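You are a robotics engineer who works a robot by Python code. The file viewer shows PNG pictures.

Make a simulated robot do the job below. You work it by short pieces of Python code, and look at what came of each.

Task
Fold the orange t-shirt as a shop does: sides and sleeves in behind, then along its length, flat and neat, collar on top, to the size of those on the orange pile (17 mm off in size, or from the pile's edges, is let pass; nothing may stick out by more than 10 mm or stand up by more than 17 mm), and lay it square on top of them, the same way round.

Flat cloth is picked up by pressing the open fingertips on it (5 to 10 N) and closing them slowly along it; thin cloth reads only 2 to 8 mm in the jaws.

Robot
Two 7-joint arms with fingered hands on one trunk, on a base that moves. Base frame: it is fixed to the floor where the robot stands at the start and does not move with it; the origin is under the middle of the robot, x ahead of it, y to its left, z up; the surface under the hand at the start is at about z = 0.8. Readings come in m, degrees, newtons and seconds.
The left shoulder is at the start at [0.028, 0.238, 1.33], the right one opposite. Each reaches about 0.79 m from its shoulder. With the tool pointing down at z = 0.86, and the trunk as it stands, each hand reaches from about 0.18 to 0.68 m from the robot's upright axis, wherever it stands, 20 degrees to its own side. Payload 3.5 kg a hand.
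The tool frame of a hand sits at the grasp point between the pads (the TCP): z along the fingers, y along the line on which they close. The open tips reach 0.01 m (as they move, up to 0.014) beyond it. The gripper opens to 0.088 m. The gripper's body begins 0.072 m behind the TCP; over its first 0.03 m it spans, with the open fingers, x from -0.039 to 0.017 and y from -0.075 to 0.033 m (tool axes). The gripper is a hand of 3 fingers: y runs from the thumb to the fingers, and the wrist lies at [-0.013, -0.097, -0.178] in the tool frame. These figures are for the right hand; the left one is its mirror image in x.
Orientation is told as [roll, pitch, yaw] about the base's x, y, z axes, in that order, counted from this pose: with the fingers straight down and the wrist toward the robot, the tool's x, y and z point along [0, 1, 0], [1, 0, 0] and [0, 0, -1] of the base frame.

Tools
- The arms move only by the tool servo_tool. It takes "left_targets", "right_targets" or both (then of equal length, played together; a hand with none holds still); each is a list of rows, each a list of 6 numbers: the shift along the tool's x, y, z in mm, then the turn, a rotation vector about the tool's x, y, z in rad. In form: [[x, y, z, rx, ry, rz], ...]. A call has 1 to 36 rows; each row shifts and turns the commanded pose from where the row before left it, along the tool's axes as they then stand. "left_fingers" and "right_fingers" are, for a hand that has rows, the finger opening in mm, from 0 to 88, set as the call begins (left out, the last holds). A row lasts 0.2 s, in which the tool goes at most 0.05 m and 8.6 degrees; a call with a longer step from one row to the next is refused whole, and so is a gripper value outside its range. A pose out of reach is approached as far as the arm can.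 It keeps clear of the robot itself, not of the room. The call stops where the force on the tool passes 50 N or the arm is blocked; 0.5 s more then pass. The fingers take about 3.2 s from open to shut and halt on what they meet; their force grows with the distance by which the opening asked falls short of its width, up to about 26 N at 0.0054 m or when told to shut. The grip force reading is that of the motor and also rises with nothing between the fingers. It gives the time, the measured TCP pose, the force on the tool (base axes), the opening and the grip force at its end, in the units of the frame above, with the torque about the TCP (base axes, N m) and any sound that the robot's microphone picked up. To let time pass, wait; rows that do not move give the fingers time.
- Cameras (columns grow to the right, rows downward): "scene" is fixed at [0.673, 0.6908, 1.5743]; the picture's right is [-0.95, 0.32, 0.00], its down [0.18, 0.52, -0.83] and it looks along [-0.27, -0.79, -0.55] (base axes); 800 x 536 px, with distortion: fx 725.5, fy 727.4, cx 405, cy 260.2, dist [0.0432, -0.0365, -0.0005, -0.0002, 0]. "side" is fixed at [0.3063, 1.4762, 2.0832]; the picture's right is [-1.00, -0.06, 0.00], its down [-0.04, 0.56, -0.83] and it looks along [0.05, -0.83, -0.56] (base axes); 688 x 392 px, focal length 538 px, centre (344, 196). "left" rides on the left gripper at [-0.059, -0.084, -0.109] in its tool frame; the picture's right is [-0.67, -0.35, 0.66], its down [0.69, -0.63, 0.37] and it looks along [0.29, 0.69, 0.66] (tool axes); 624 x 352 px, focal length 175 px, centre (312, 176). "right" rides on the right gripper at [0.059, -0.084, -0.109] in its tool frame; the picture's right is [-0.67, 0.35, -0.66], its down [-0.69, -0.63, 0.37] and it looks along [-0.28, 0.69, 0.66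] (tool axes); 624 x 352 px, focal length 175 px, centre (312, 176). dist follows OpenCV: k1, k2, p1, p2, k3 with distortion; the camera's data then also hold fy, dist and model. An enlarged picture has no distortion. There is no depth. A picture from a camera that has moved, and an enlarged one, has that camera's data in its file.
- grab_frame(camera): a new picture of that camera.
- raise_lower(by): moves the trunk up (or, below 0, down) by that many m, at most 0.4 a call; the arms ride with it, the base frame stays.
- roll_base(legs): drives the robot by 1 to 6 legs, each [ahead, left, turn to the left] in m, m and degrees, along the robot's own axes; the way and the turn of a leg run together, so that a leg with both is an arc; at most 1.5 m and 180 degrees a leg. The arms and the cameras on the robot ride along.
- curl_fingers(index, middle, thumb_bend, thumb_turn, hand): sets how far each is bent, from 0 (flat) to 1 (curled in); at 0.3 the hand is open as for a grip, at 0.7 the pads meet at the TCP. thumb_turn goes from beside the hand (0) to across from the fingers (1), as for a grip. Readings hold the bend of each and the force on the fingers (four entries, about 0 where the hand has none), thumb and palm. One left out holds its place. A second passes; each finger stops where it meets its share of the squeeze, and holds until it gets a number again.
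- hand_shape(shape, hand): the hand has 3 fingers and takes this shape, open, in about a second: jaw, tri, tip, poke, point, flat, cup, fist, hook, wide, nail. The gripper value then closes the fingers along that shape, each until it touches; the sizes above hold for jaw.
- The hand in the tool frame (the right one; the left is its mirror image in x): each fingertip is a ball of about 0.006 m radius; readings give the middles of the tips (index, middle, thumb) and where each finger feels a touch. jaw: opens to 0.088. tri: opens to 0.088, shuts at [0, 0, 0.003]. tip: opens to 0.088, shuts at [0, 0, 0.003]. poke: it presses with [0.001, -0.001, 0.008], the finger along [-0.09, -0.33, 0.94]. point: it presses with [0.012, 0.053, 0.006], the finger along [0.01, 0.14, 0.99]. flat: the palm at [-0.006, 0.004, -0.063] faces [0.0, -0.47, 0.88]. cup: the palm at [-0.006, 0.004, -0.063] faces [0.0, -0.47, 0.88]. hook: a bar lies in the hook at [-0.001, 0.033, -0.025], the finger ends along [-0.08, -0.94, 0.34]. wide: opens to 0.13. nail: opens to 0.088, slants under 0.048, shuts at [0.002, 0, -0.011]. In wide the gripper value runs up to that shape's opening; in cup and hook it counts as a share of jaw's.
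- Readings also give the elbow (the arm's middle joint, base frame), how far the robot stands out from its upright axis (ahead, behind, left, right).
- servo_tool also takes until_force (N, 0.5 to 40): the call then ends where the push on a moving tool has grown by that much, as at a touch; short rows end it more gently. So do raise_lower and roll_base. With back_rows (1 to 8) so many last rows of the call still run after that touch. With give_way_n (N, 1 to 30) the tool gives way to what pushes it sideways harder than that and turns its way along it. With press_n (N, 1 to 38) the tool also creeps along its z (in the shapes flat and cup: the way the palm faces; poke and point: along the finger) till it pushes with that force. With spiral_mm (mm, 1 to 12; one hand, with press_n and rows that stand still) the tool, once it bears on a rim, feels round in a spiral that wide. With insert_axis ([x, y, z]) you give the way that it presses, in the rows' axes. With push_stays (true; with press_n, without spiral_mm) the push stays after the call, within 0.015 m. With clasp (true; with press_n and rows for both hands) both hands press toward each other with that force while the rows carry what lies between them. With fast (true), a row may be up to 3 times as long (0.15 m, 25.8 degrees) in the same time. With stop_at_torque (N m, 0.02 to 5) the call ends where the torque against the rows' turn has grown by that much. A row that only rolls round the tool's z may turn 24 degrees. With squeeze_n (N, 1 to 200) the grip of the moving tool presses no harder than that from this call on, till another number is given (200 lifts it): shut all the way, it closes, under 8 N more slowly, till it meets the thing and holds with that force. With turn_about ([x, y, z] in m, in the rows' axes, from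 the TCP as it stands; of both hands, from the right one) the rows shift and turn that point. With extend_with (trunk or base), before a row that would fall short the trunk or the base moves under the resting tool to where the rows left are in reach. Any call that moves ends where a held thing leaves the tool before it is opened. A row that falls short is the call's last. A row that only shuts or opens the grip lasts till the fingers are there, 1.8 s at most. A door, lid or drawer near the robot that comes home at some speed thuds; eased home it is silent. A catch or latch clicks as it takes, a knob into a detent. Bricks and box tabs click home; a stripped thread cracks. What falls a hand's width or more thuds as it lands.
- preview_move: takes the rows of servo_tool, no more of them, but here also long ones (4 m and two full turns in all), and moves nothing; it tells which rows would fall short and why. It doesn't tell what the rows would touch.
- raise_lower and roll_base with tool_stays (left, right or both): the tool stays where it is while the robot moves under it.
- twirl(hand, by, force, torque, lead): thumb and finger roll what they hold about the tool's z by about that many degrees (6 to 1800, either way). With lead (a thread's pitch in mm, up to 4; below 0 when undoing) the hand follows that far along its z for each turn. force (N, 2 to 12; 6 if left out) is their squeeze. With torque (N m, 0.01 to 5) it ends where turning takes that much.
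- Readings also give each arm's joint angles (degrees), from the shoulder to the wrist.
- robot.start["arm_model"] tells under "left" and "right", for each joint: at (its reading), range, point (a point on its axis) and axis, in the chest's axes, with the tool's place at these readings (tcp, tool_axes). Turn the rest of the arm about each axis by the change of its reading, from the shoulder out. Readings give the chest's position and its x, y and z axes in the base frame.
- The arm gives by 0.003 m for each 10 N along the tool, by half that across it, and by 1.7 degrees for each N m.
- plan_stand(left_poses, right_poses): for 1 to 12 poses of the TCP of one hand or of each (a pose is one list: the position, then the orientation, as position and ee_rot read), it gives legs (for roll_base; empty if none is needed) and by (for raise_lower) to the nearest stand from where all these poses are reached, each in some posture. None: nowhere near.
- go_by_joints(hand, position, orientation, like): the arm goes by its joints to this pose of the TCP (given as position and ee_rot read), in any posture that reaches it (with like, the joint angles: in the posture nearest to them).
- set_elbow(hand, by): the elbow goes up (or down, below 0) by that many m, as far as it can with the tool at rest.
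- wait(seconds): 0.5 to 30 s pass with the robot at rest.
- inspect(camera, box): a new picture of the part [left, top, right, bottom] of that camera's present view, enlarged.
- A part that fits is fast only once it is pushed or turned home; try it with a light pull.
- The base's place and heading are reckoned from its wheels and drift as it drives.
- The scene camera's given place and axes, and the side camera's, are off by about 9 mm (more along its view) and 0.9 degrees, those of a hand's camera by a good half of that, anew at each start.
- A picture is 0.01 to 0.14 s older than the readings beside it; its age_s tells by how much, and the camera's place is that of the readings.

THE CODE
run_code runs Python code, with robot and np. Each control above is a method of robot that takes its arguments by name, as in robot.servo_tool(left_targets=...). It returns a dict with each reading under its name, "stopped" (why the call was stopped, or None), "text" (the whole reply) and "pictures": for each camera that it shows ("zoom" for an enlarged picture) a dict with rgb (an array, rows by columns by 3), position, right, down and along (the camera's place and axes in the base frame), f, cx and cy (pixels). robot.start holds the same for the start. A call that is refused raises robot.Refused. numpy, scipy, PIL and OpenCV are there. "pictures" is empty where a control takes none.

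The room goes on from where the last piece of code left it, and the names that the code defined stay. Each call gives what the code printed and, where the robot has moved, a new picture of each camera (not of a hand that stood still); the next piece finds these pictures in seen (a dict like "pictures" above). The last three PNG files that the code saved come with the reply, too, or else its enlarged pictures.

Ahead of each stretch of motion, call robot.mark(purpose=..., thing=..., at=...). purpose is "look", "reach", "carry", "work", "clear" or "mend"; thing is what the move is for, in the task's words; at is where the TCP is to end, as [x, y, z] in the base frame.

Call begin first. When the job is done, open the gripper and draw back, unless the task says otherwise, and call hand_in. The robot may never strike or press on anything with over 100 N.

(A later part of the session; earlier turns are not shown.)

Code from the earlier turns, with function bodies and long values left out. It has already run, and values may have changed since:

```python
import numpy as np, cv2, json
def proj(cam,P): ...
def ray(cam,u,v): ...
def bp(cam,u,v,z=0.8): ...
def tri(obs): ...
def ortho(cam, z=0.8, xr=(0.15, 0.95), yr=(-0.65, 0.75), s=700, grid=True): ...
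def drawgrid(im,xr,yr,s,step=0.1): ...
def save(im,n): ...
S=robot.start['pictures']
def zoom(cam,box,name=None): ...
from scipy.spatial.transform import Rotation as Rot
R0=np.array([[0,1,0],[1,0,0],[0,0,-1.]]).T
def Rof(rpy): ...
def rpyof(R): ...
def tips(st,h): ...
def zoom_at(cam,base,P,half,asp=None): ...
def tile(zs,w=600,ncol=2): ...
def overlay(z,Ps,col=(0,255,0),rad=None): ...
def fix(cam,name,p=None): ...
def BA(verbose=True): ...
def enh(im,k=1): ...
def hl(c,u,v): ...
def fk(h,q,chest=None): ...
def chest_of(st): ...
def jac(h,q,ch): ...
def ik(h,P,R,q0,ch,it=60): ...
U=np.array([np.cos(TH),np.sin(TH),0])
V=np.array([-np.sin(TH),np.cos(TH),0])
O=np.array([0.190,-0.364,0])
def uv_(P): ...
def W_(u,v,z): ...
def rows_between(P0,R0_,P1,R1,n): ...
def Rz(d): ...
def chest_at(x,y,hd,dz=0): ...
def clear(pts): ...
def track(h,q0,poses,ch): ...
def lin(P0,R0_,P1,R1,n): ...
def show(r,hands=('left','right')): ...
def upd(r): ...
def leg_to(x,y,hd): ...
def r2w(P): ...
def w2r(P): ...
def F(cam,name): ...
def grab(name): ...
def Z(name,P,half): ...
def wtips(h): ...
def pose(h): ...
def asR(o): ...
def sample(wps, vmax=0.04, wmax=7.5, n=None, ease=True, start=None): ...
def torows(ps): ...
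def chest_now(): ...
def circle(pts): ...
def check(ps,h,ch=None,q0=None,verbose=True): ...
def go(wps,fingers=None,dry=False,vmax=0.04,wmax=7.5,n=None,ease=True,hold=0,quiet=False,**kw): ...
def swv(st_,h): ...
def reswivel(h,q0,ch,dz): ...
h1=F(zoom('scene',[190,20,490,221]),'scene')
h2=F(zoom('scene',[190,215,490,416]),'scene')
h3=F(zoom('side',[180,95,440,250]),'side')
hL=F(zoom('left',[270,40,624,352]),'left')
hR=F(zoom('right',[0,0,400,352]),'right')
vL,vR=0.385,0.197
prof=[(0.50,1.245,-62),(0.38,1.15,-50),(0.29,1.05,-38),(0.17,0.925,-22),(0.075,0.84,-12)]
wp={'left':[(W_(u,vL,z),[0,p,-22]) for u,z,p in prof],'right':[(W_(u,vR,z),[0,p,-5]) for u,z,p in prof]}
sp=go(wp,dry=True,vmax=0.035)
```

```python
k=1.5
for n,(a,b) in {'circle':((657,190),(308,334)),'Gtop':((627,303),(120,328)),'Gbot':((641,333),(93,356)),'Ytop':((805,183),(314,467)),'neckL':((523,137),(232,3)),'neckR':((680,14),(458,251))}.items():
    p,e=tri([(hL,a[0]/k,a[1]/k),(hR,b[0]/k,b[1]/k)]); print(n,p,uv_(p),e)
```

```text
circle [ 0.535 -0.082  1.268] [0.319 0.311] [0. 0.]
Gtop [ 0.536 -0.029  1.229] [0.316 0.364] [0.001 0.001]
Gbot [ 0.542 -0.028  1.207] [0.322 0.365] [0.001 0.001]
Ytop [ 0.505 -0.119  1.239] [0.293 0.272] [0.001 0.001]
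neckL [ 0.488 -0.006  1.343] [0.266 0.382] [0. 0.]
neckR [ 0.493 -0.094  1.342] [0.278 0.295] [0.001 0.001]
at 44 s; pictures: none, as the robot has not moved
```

```python
vL,vR=0.392,0.206
prof=[(0.49,1.215,-58),(0.375,1.135,-48),(0.27,1.02,-36)]
wp={'left':[(W_(u,vL,z),[0,p,-22]) for u,z,p in prof],'right':[(W_(u,vR,z),[0,p,-5]) for u,z,p in prof]}
sp=go(wp,dry=True,vmax=0.025)
robot.mark(purpose='carry',thing='orange t-shirt, lay it face down on the table',at=list(W_(0.075,vR,0.83)))
r=go(wp,vmax=0.025)
```

```text
left rows 23 maxerr 0.0001 end q [  65.   17.  -58.  107.   27. -113.  109.] elbow [0.394 0.352 1.029] min elbow v 0.720 worst-case v 0.442 swivel end -59
right rows 23 maxerr 0.0001 end q [ 28.  32.  -2. 117.  44. -69.  33.] elbow [ 0.061 -0.203  0.939] min elbow v 0.150 worst-case v 0.034 swivel end 32
['every row is in reach', 'left fingertips at the last pose, as now bent (base frame): [[0.493, -0.002, 1.018], [0.494, 0.012, 1.016], [0.487, 0.004, 1.012]]', 'right fingertips at the last pose, as now bent (base frame): [[0.476, -0.176, 1.017], [0.478, -0.19, 1.016], [0.468, -0.183, 1.011]]']
t 49.9 stopped None base [0.0017, 0.2193, -18.2] chest [0.01, 0.2174, 1.1707]
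left [0.4925, 0.0035, 1.0193] [0.2, -35.8, -22.0] F [0.1, -1.7, 2.3] w 0.0 g 25.7 ff [0.0, 0.0, 0.0, 0.1, 0.1, 0.1] q [64.9, 17.4, -57.9, 107.4, 27.7, -114.2, 108.9] el [0.392, 0.353, 1.029] el_v 0.732
right [0.4761, -0.1809, 1.0203] [0.1, -36.2, -5.3] F [-0.4, -0.7, -0.5] w 0.0 g 26.5 ff [0.1, 0.0, 0.0, 0.0, 0.0, 0.0] q [27.5, 31.5, -2.1, 118.0, 43.8, -70.1, 34.0] el [0.06, -0.202, 0.938] el_v 0.15
   left joints allow a turn about the tool's z of : [90.0, -50.0]
   right joints allow a turn about the tool's z of : [80.0, -270.0]
   stops so far : 1
at 50 s; pictures: scene, right, left, side
```

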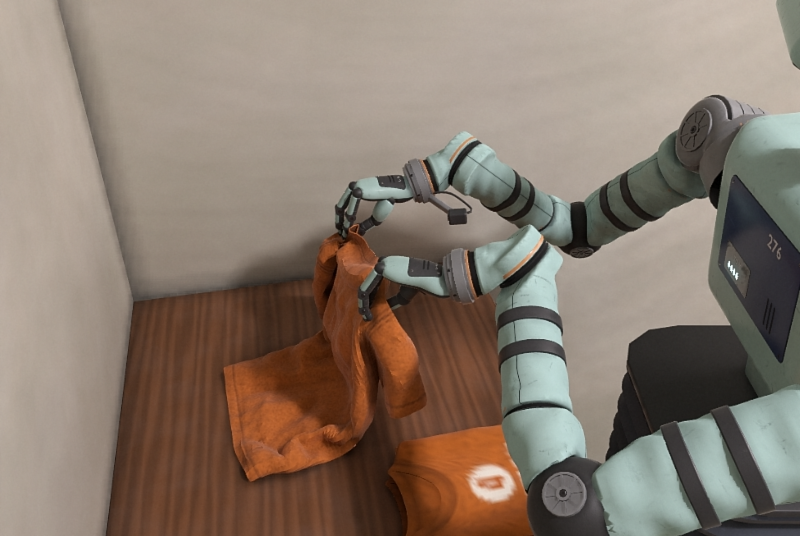

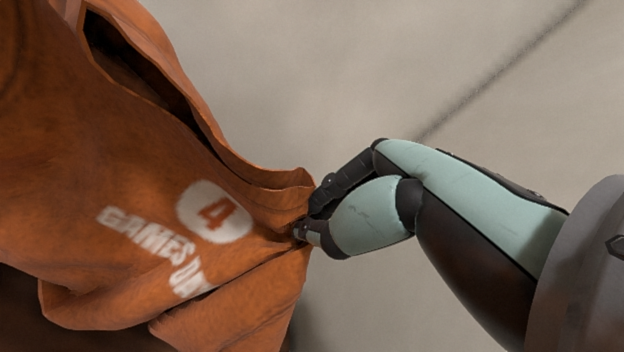

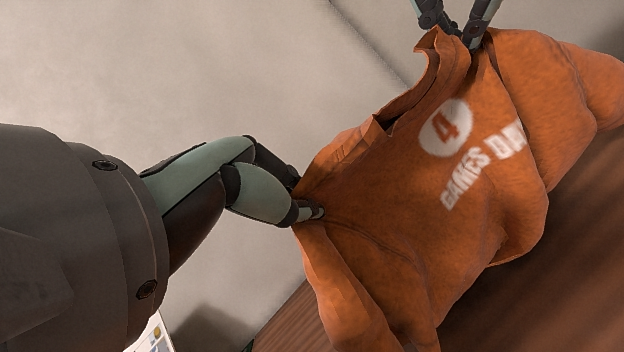

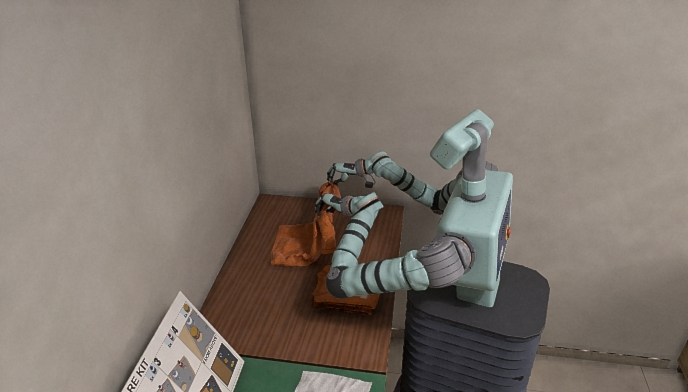

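```python
def orthoT(cam,z=0.805,ur=(-0.03,0.63),vr=(-0.03,0.65),s=1300,step=0.05,grid=True):
    H=int((ur[1]-ur[0])*s); W=int((vr[1]-vr[0])*s)
    uu=ur[1]-(np.arange(H)+.5)/s; vv=vr[1]-(np.arange(W)+.5)/s
    VV,UU=np.meshgrid(vv,uu); P=O+UU[...,None]*U+VV[...,None]*V+np.array([0,0,z])
    uv,zz=proj(cam,P); uv[zz<0.01]=-100
    im=cv2.remap(cam['rgb'],uv[...,0].astype('f4'),uv[...,1].astype('f4'),cv2.INTER_CUBIC)
    if not grid: return im
    im=np.ascontiguousarray(im); ov=im.copy()
    for u in np.arange(np.ceil(ur[0]/step)*step,ur[1],step):
        r=int((ur[1]-u)*s); cv2.line(ov,(0,r),(W,r),(0,255,255),1)
    for v in np.arange(np.ceil(vr[0]/step)*step,vr[1],step):
        c=int((vr[1]-v)*s); cv2.line(ov,(c,0),(c,H),(0,255,255),1)
    im=cv2.addWeighted(im,0.75,ov,0.25,0)
    for u in np.arange(np.ceil(ur[0]/step)*step,ur[1],step): cv2.putText(im,'%.2f'%u,(2,int((ur[1]-u)*s)-2),0,0.4,(255,255,0),1)
    for v in np.arange(np.ceil(vr[0]/step)*step,vr[1],step): cv2.putText(im,'%.2f'%v,(int((vr[1]-v)*s)+2,12),0,0.4,(255,255,0),1)
    return im
def mosaic(name,ur,vr,z=0.805,s=1300,nu=2,nv=2,**kw):
    base=F(S[name],name) if name in('scene','side') else grab(name); H,W=base['rgb'].shape[:2]
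    out=None
    for i in range(nu):
        for j in range(nv):
            u0,u1=np.linspace(*ur,nu+1)[i:i+2]; v0,v1=np.linspace(*vr,nv+1)[j:j+2]
            uv,_=proj(base,np.array([W_(a,b,z) for a in (u0,u1) for b in (v0,v1)]))
            l,t=np.maximum(uv.min(0)-2,0); r_,b_=np.minimum(uv.max(0)+3,[W,H])
            if r_-l<8 or b_-t<8: continue
            zc=F(zoom(name,[l,t,r_,b_]),name)
            im=orthoT(zc,z,ur,vr,s,grid=False); m=orthoT(dict(zc,rgb=np.full_like(zc['rgb'],255)),z,ur,vr,s,grid=False)[...,0]==255
            m=cv2.erode(m.astype('u1'),np.ones((3,3)))>0
            if out is None: out=np.zeros_like(im)
            out[m]=im[m]
    return out
def gridT(im,ur,vr,s,step=0.05,a=0.25):
    im=np.ascontiguousarray(im); H,W=im.shape[:2]; ov=im.copy()
    for u in np.arange(np.ceil(ur[0]/step)*step,ur[1],step):
        r=int((ur[1]-u)*s); cv2.line(ov,(0,r),(W,r),(0,255,255),1)
    for v in np.arange(np.ceil(vr[0]/step)*step,vr[1],step):
        c=int((vr[1]-v)*s); cv2.line(ov,(c,0),(c,H),(0,255,255),1)
    im=cv2.addWeighted(im,1-a,ov,a,0)
    for u in np.arange(np.ceil(ur[0]/step)*step,ur[1],step): cv2.putText(im,'%.2f'%u,(2,int((ur[1]-u)*s)-2),0,0.42,(255,255,0),1)
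    for v in np.arange(np.ceil(vr[0]/step)*step,vr[1],step): cv2.putText(im,'%.2f'%v,(int((vr[1]-v)*s)+2,12),0,0.42,(255,255,0),1)
    return im
def top(name,fn,ur=(-0.03,0.60),vr=(-0.03,0.65),z=0.806,s=1500,nu=2,nv=2,e=True,step=0.05):
    im=mosaic(name,ur,vr,z,s,nu,nv)
    if e: im=cv2.addWeighted(im,0.4,enh(im),0.6,0)
    im=gridT(im,ur,vr,s,step); 
    if fn: save(im,fn)
    return im
top('scene','o1.png'); z=Z('scene',W_(0.35,0.25,0.88),150); save(enh(z['rgb'],1.5),'z1.png')
```

```text
at 50 s; pictures: o1.png, z1.png
```

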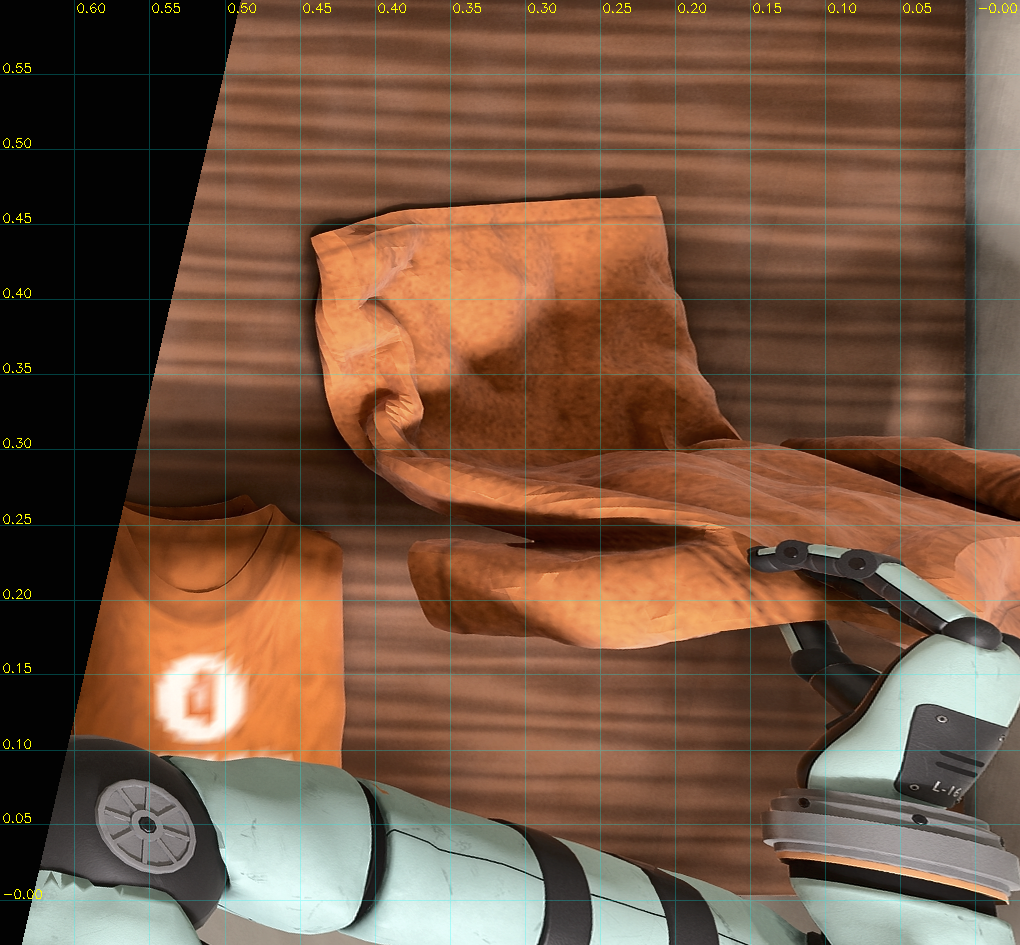

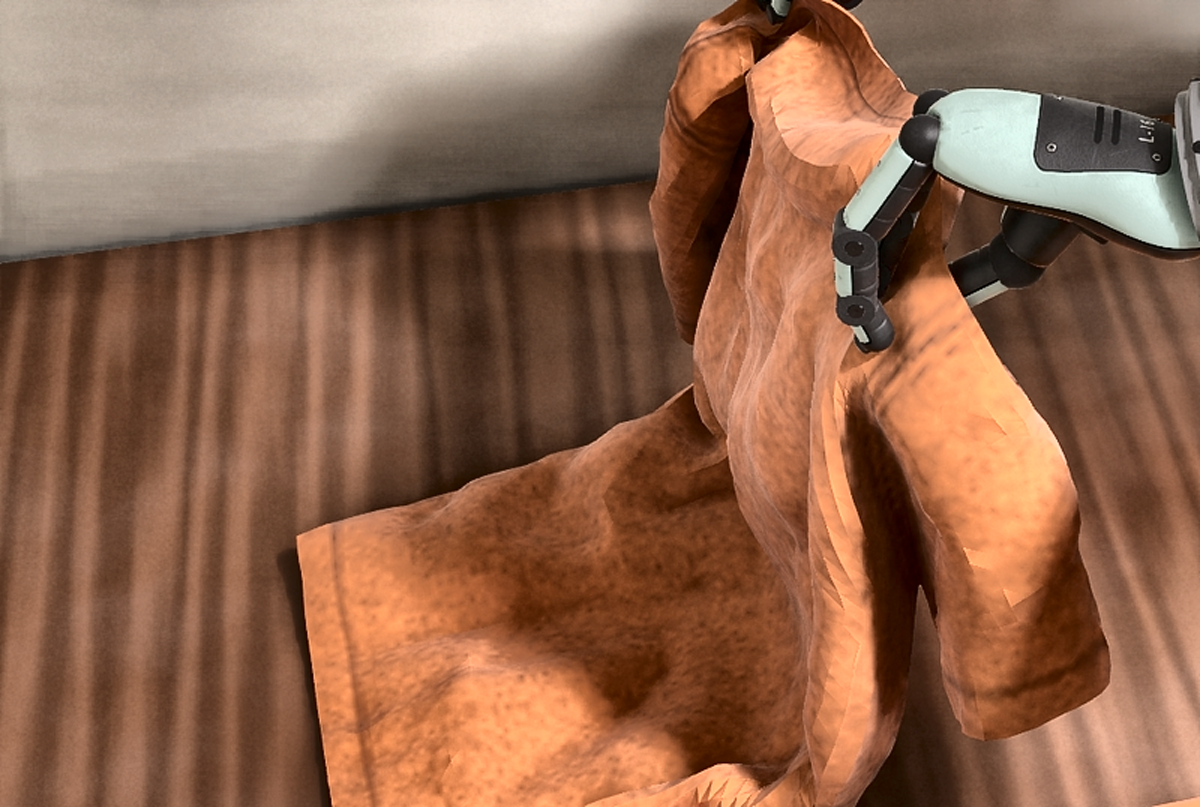

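```python
def Rrpy(*a): return Rof(list(a))
oR=Rz(-22)@Rot.from_euler('x',80,degrees=True).as_matrix()@R0
print(rpyof(oR))
wp={'left':[([0.53,0.01,1.24],[0,-45,-25]),([0.53,0.03,1.37],[5,-50,-35])],
    'right':[([0.51,-0.15,1.17],[30,-25,-12]),([0.505,-0.03,1.205],oR)]}
sp=go(wp,dry=True,vmax=0.035)
print(np.round([np.linalg.norm(a[0]-b[0]) for a,b in zip(sp['left'],sp['right'])],3))
o=check(sp['right'],'right')
for q,e,pts in o[::2]: print(q.round(),round(e,3),pts[3],round(uv_(pts[3])[1],3),round(circle(pts)[4]))
ps=lin(*sp['right'][-1],np.array([0.49,-0.08,1.12]),oR,4)
check([None]+ps,'right',q0=o[-1][0]);
```

```text
[ 80.  -0. -22.]
left rows 16 maxerr 0.0001 end q [  97.   28.  -32.  100.   52. -106.   80.] elbow [0.432 0.349 1.223] min elbow v 0.718 worst-case v 0.443 swivel end -62
right rows 16 maxerr 0.0000 end q [ 50.  22.   3. 108.  82. -81.  96.] elbow [ 0.179 -0.17   0.992] min elbow v 0.127 worst-case v 0.033 swivel end 18
['every row is in reach', 'left fingertips at the last pose, as now bent (base frame): [[0.53, 0.025, 1.369], [0.534, 0.039, 1.367], [0.527, 0.032, 1.362]]', 'right fingertips at the last pose, as now bent (base frame): [[0.504, -0.027, 1.209], [0.506, -0.027, 1.195], [0.495, -0.024, 1.201]]']
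[0.185 0.185 0.185 0.183 0.181 0.179 0.177 0.176 0.176 0.176 0.176 0.175 0.174 0.175 0.175 0.177 0.177]
right rows 16 maxerr 0.0000 end q [ 50.  22.   3. 108.  82. -81.  96.] elbow [ 0.179 -0.17   0.992] min elbow v 0.127 worst-case v 0.033 swivel end 18
[ 30.  32.  -2. 117.  47. -72.  35.] 0.0 [ 0.07  -0.207  0.945] 0.146 32
[ 39.  35.   1. 113.  60. -80.  42.] 0.0 [ 0.106 -0.222  0.977] 0.134 31
[ 47.  37.   2. 108.  71. -87.  49.] 0.0 [ 0.138 -0.231  1.013] 0.128 30
[ 53.  37.   2. 103.  79. -90.  54.] 0.0 [ 0.158 -0.233  1.037] 0.127 29
[ 55.  36.   4. 101.  85. -91.  62.] 0.0 [ 0.165 -0.229  1.04 ] 0.132 27
[ 55.  33.   4. 101.  87. -89.  73.] 0.0 [ 0.171 -0.219  1.033] 0.143 25
[ 53.  29.   4. 104.  87. -86.  84.] 0.0 [ 0.176 -0.201  1.018] 0.161 22
[ 51.  24.   4. 107.  83. -82.  94.] 0.0 [ 0.179 -0.177  0.997] 0.185 19
right rows 4 maxerr 0.0000 end q [ 38.  21.   8. 106.  89. -77.  78.] elbow [ 0.125 -0.168  0.945] min elbow v 0.190 worst-case v 0.039 swivel end 16
at 50 s; pictures: scene, side
```

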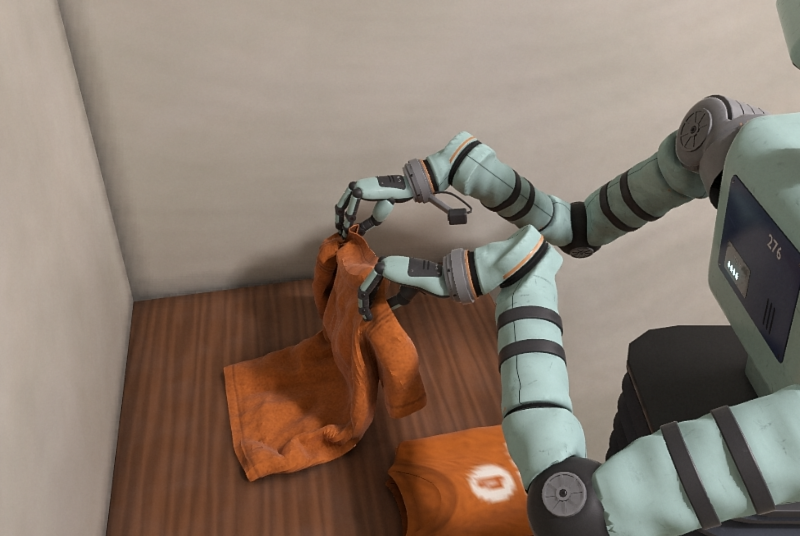

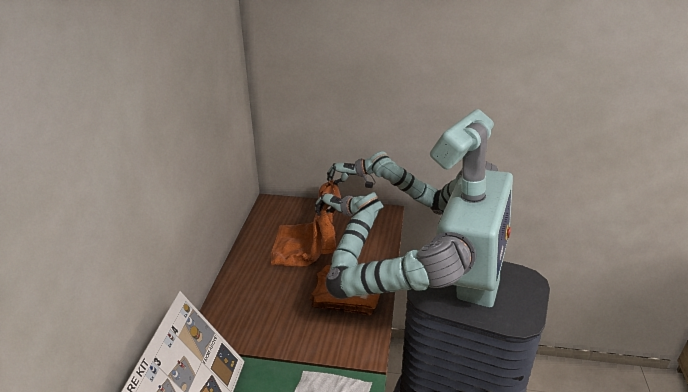

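```python
robot.mark(purpose='mend',thing='orange t-shirt, move the right grip to the shoulder end to undo a pleat',at=[0.505,-0.03,1.205])
r=go(wp,vmax=0.035)
if r['stopped'] is None:
    r=upd(robot.servo_tool(right_targets=[[0]*6],right_fingers=60)); show(r,['right'])
    P,R=pose('right')
    r=go({'right':[(P-0.06*R[:,2]+[0,0,-0.015],R),(P-0.085*R[:,2]+[0,0,-0.07],R)]},vmax=0.025)
```

```text
t 54.3 stopped None base [0.0017, 0.2193, -18.2] chest [0.0107, 0.2177, 1.1708]
left [0.5289, 0.0308, 1.3699] [5.2, -49.9, -35.0] F [1.3, -1.9, -0.6] w 0.0 g 25.9 ff [0.1, 0.1, 0.0, 0.1, 0.0, 0.0] q [97.3, 28.4, -31.7, 100.4, 52.8, -107.4, 80.9] el [0.431, 0.349, 1.225] el_v 0.731
right [0.5055, -0.0303, 1.2048] [79.9, 0.0, -21.8] F [2.1, 0.2, 0.5] w 0.0 g 25.5 ff [0.1, 0.0, 0.0, 0.1, 0.0, 0.1] q [50.6, 22.8, 3.1, 108.8, 82.3, -81.1, 96.3] el [0.178, -0.172, 0.993] el_v 0.19
   left joints allow a turn about the tool's z of : [150.0, -70.0]
   right joints allow a turn about the tool's z of : [100.0, -130.0]
   stops so far : 1
t 55.4 stopped None base [0.0017, 0.2193, -18.2] chest [0.0108, 0.2177, 1.1708]
right [0.5056, -0.0302, 1.2048] [79.9, 0.0, -21.8] F [2.4, 0.3, 0.2] w 0.059 g 0.0 ff [0.0, 0.0, 0.0, 0.0, 0.0, 0.1] q [50.6, 22.8, 3.1, 108.9, 82.3, -81.1, 96.3] el [0.178, -0.1721, 0.994] el_v 0.19
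   left_mean force : [1.51, -2.07, -0.67]
   right_mean force : [2.27, 0.25, 0.3]
   right joints allow a turn about the tool's z of : [100.0, -130.0]
   stops so far : 1
t 57.4 stopped None base [0.0017, 0.2193, -18.2] chest [0.0106, 0.2176, 1.1707]
right [0.4739, -0.1072, 1.149] [80.0, 0.0, -21.9] F [0.9, 0.9, 1.6] w 0.059 g 0.0 ff [0.1, 0.0, 0.0, 0.1, 0.0, 0.0] q [39.3, 26.1, 12.2, 107.6, 94.6, -81.3, 82.1] el [0.123, -0.19, 0.961] el_v 0.168
   right joints allow a turn about the tool's z of : [100.0, -110.0]
   stops so far : 1
at 57 s; pictures: scene, right, left, side
```

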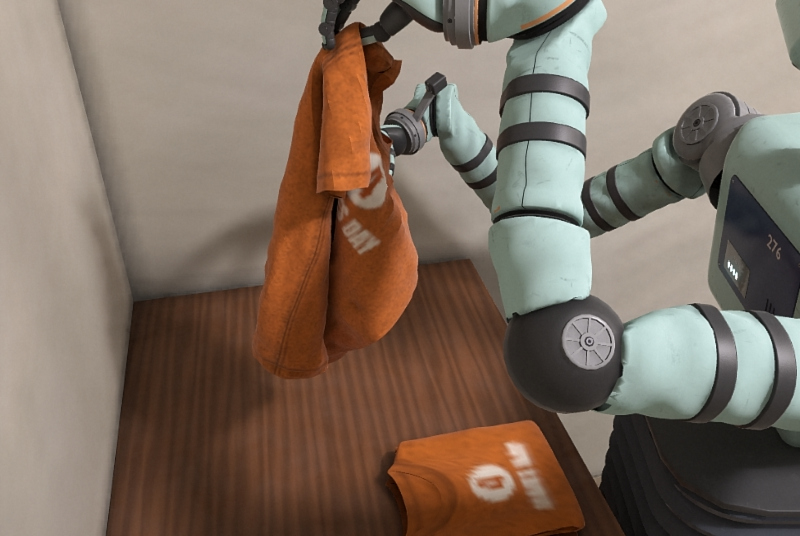

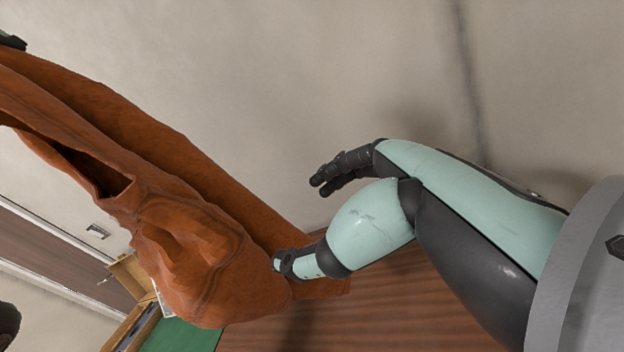

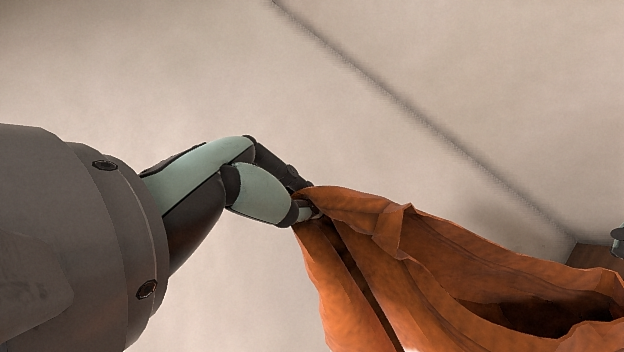

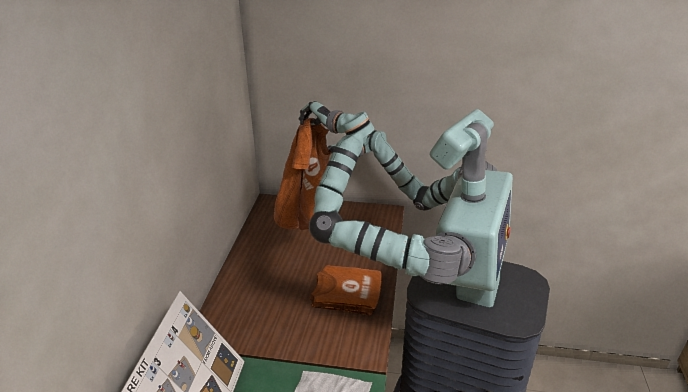

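```python
hR=F(zoom('right',[70,140,330,345]),'right'); h1=F(zoom('scene',[230,100,470,390]),'scene'); hL=F(zoom('left',[420,220,624,352]),'left')
hR2=F(zoom('right',[120,175,290,290]),'right')
save(tile([dict(z,rgb=enh(z['rgb'],2)) for z in (hR,hR2)],ncol=1),'z1.png'); save(enh(h1['rgb'],1.6),'z2.png'); save(enh(hL['rgb'],1.6),'z3.png')
print(hR['rgb'].shape,hR2['rgb'].shape,hR['position'])
```

```text
(352, 624, 3) (352, 624, 3) [ 0.375 -0.165  1.221]
at 58 s; pictures: z1.png, z2.png, z3.png
```

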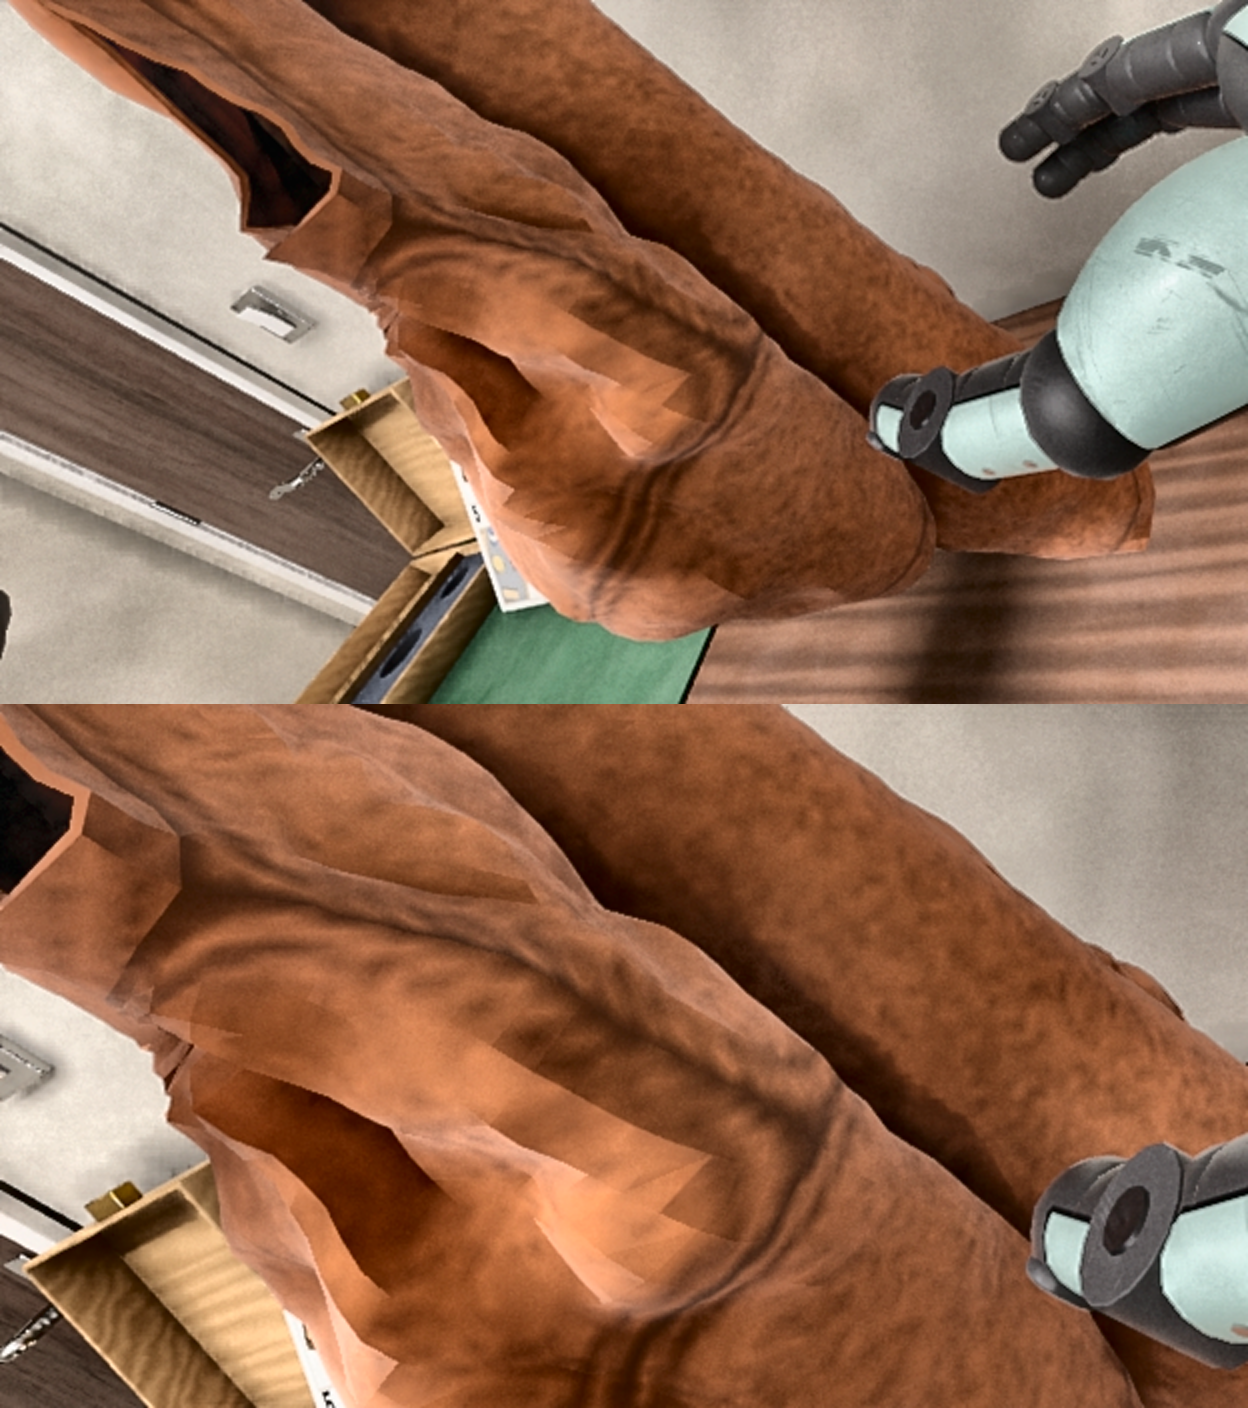

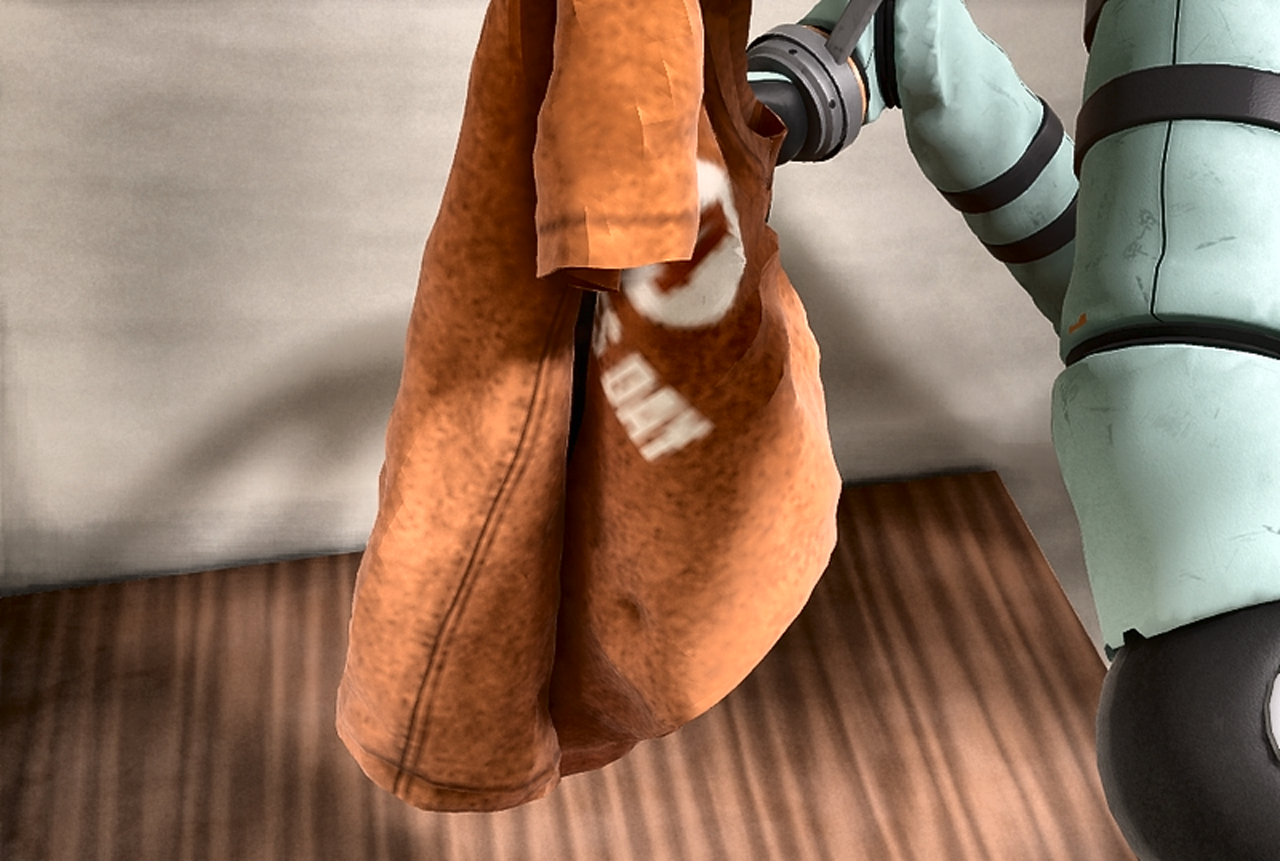

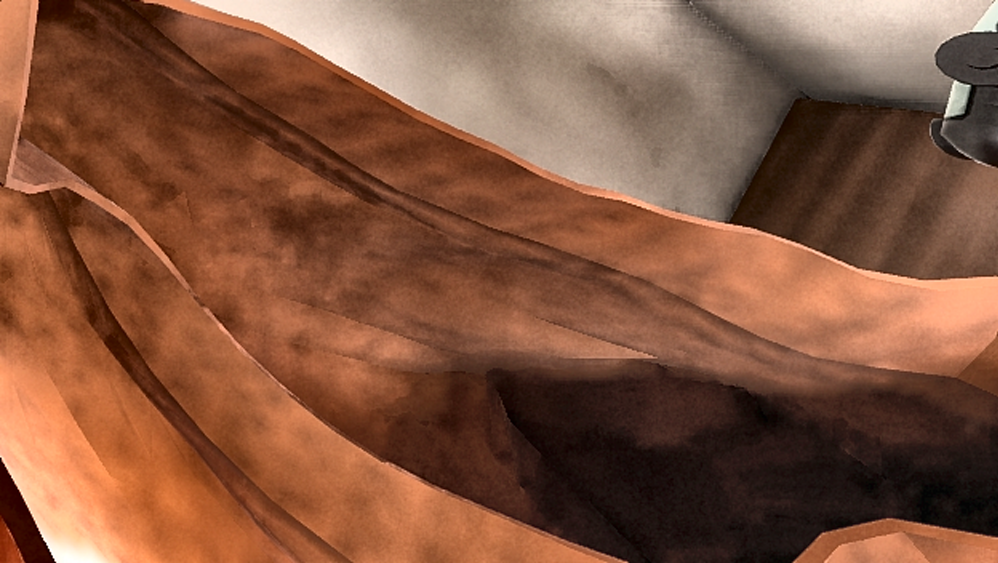

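```python
print(tri([(hR,135,129),(h1,785/1.6,128/1.6)]),tri([(hR,122,114),(hL,893/1.6,519/1.6)]))
hLf=grab('left'); hRf=grab('right')
print('neck back',tri([(hR,168,85),(hLf,616,275)]))
d=ray(hR2,412,213)
for t in np.arange(0.18,0.27,0.01):
    p=hR2['position']+t*d; print(round(t,2),p,round(np.linalg.norm(p-pose('left')[0]),3))
print('front bulge',tri([(hR,300,310),(h1,835/1.6,490/1.6)]))
```

```text
(array([ 0.447, -0.017,  1.231]), array([0.001, 0.001])) (array([ 0.457, -0.001,  1.24 ]), array([0., 0.]))
neck back (array([ 0.457, -0.034,  1.238]), array([0.002, 0.002]))
0.18 [ 0.477 -0.035  1.15 ] 0.235
0.19 [ 0.483 -0.028  1.146] 0.236
0.2 [ 0.488 -0.021  1.142] 0.237
0.21 [ 0.494 -0.014  1.138] 0.238
0.22 [ 0.5   -0.007  1.134] 0.24
0.23 [0.505 0.001 1.13 ] 0.243
0.24 [0.511 0.008 1.126] 0.245
0.25 [0.517 0.015 1.122] 0.248
0.26 [0.523 0.022 1.118] 0.252
0.27 [0.528 0.03  1.114] 0.255
front bulge (array([0.449, 0.051, 1.11 ]), array([0.001, 0.001]))
at 58 s; pictures: none, as the robot has not moved
```

```python
robot.mark(purpose='reach',thing='orange t-shirt, shoulder end',at=[0.485,-0.005,1.152])
oR=[86,0,-16]
r=go({'right':[([0.481,-0.042,1.152],oR)]},fingers={'right':66},vmax=0.02)
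hR3=Z('right',[0.482,-0.025,1.16],110); save(enh(hR3['rgb'],2),'z1.png')
d=ray(hR2,412,213); save(cv2.resize(overlay(hR3,[hR2['position']+t*d for t in np.arange(0.17,0.25,0.01)],rad=2),None,fx=2,fy=2),'z2.png')
```

```text
t 59.7 stopped None base [0.0017, 0.2193, -18.2] chest [0.0106, 0.2178, 1.1708]
right [0.4814, -0.042, 1.1526] [85.9, 0.3, -16.1] F [0.1, 1.1, 1.2] w 0.065 g 0.1 ff [0.0, 0.0, 0.1, 0.0, 0.1, 0.1] q [40.0, 18.7, 7.7, 108.8, 92.4, -77.6, 82.4] el [0.139, -0.155, 0.948] el_v 0.204
   right joints allow a turn about the tool's z of : [100.0, -110.0]
   stops so far : 1
at 60 s; pictures: scene, right, side, z1.png, z2.png
```

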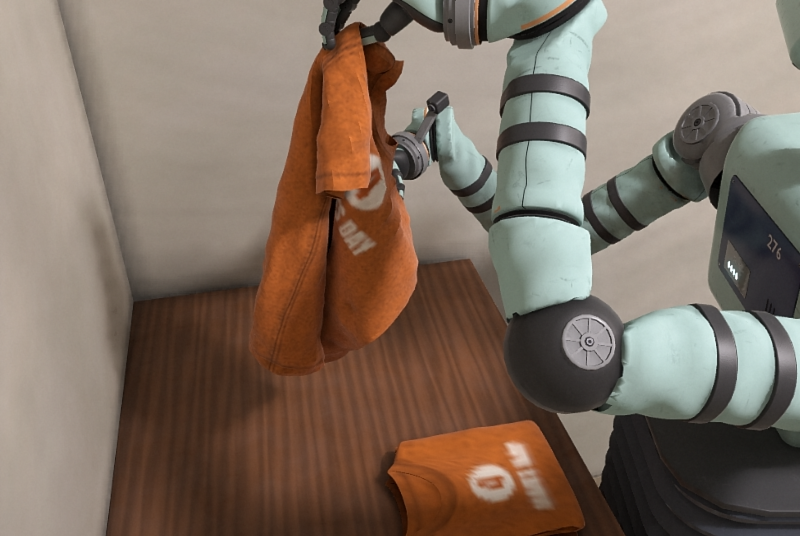

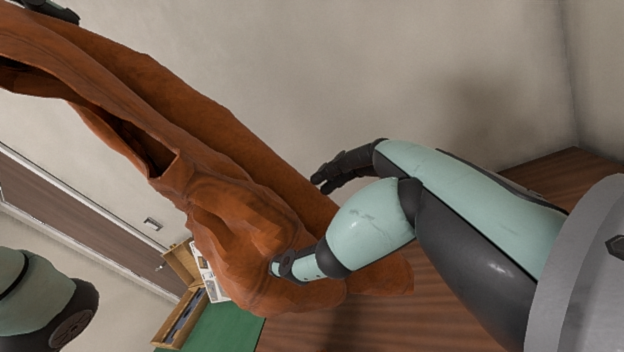

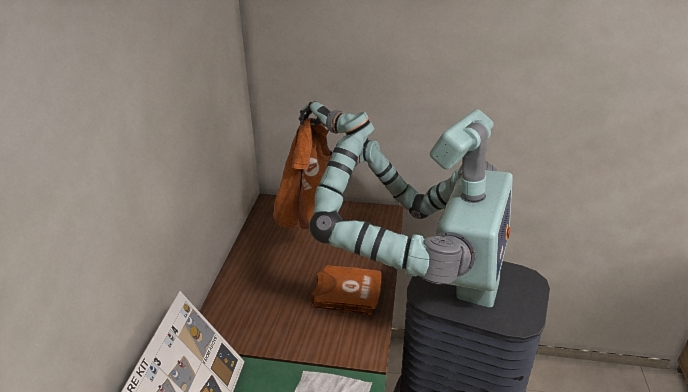

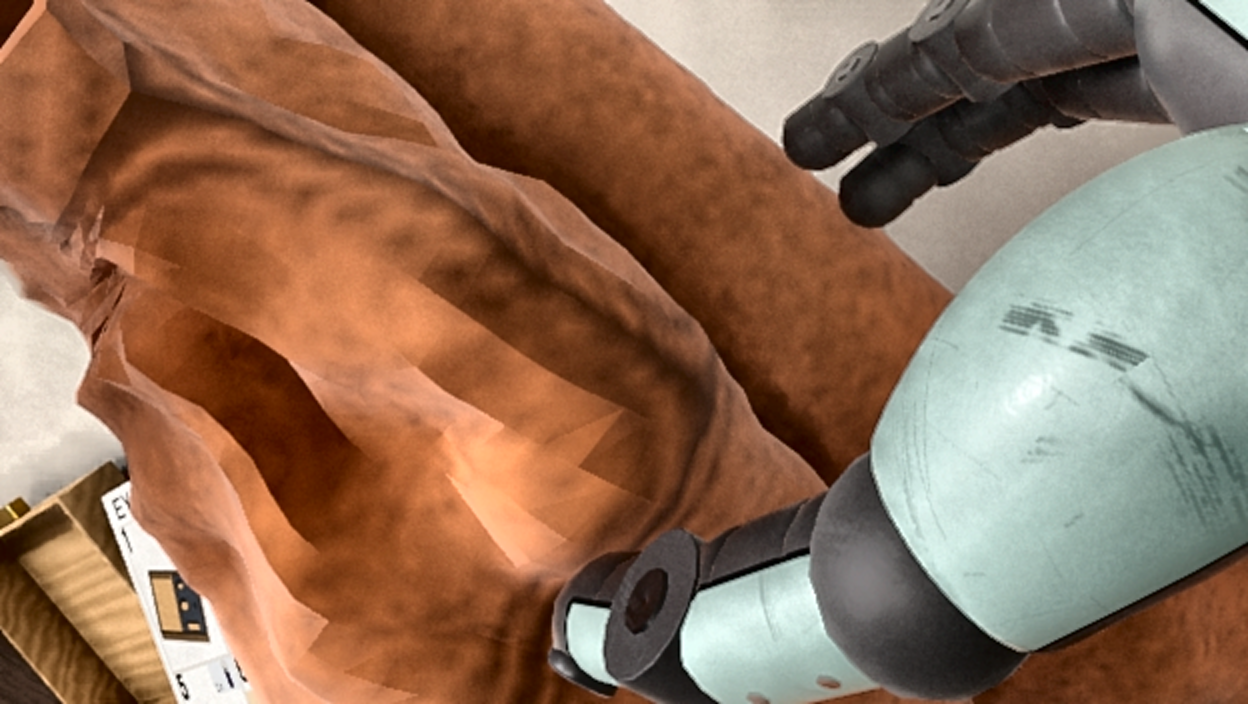

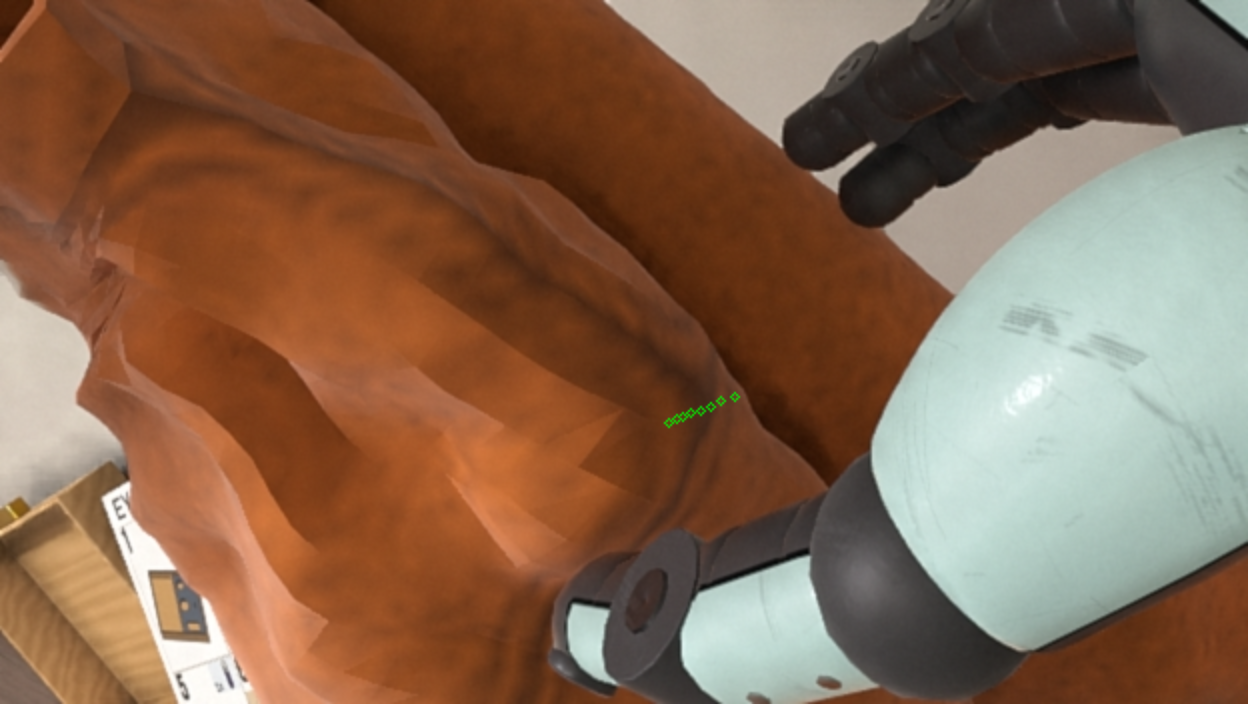

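```python
for n,(a,b) in {'T':((825,1130),(710,398)),'facet':((708,1155),(622,408)),'front':((625,1315),(525,570)),'front2':((535,1208),(443,460)),'bulge':((395,1363),(327,620)),'backedge':((603,908),(475,162)),'collar':((180,885),(128,90))}.items():
    print(n,tri([(hR2,a[0]/2,(a[1]-704)/2),(hR3,b[0]/2,b[1]/2)]))
print(wtips('right'))
```

```text
T (array([ 0.482, -0.03 ,  1.147]), array([0.001, 0.001]))
facet (array([ 0.464, -0.036,  1.164]), array([0.001, 0.001]))
front (array([ 0.46 , -0.004,  1.149]), array([0.001, 0.001]))
front2 (array([ 0.459, -0.014,  1.171]), array([0.001, 0.001]))
bulge (array([ 0.444, -0.   ,  1.169]), array([0., 0.]))
backedge (array([ 0.492, -0.022,  1.192]), array([0.001, 0.001]))
collar (array([ 0.453, -0.035,  1.225]), array([0.001, 0.001]))
[[ 0.519 -0.05   1.157]
 [ 0.519 -0.05   1.143]
 [ 0.444 -0.029  1.153]]
at 60 s; pictures: none, as the robot has not moved
```

```python
r=go({'right':[([0.481,-0.011,1.153],[87,0,-6])]},fingers={'right':56},vmax=0.015)
r=upd(robot.servo_tool(right_targets=[[0]*6]*2,right_fingers=0)); show(r,['right'])
hR3=Z('right',pose('right')[0],110); save(enh(hR3['rgb'],1.5),'z1.png')
print(np.linalg.norm(pose('left')[0]-pose('right')[0]))
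```

```text
t 61.2 stopped None base [0.0017, 0.2193, -18.2] chest [0.0108, 0.2178, 1.1708]
right [0.4812, -0.0115, 1.1528] [87.1, 0.0, -5.9] F [-0.1, -0.3, 3.2] w 0.0554 g 0.0 ff [0.0, 0.0, 0.0, 0.0, 0.0, 0.1] q [42.9, 18.1, 5.0, 103.1, 102.6, -79.3, 76.3] el [0.154, -0.151, 0.957] el_v 0.209
   right joints allow a turn about the tool's z of : [100.0, -100.0]
   stops so far : 1
t 64.4 stopped None base [0.0017, 0.2193, -18.2] chest [0.0107, 0.2178, 1.1708]
right [0.481, -0.0111, 1.1529] [87.1, 0.0, -5.9] F [-0.1, -0.4, 2.8] w 0.0 g 26.3 ff [0.0, 0.1, 0.0, 0.0, 0.1, 0.1] q [42.9, 18.1, 5.0, 103.2, 102.5, -79.2, 76.4] el [0.154, -0.151, 0.956] el_v 0.209
   left_mean force : [1.82, -2.18, -0.76]
   right_mean force : [0.15, -0.35, 2.88]
   right joints allow a turn about the tool's z of : [100.0, -100.0]
   stops so far : 1
0.22602712226633323
at 65 s; pictures: scene, right, side, z1.png
```

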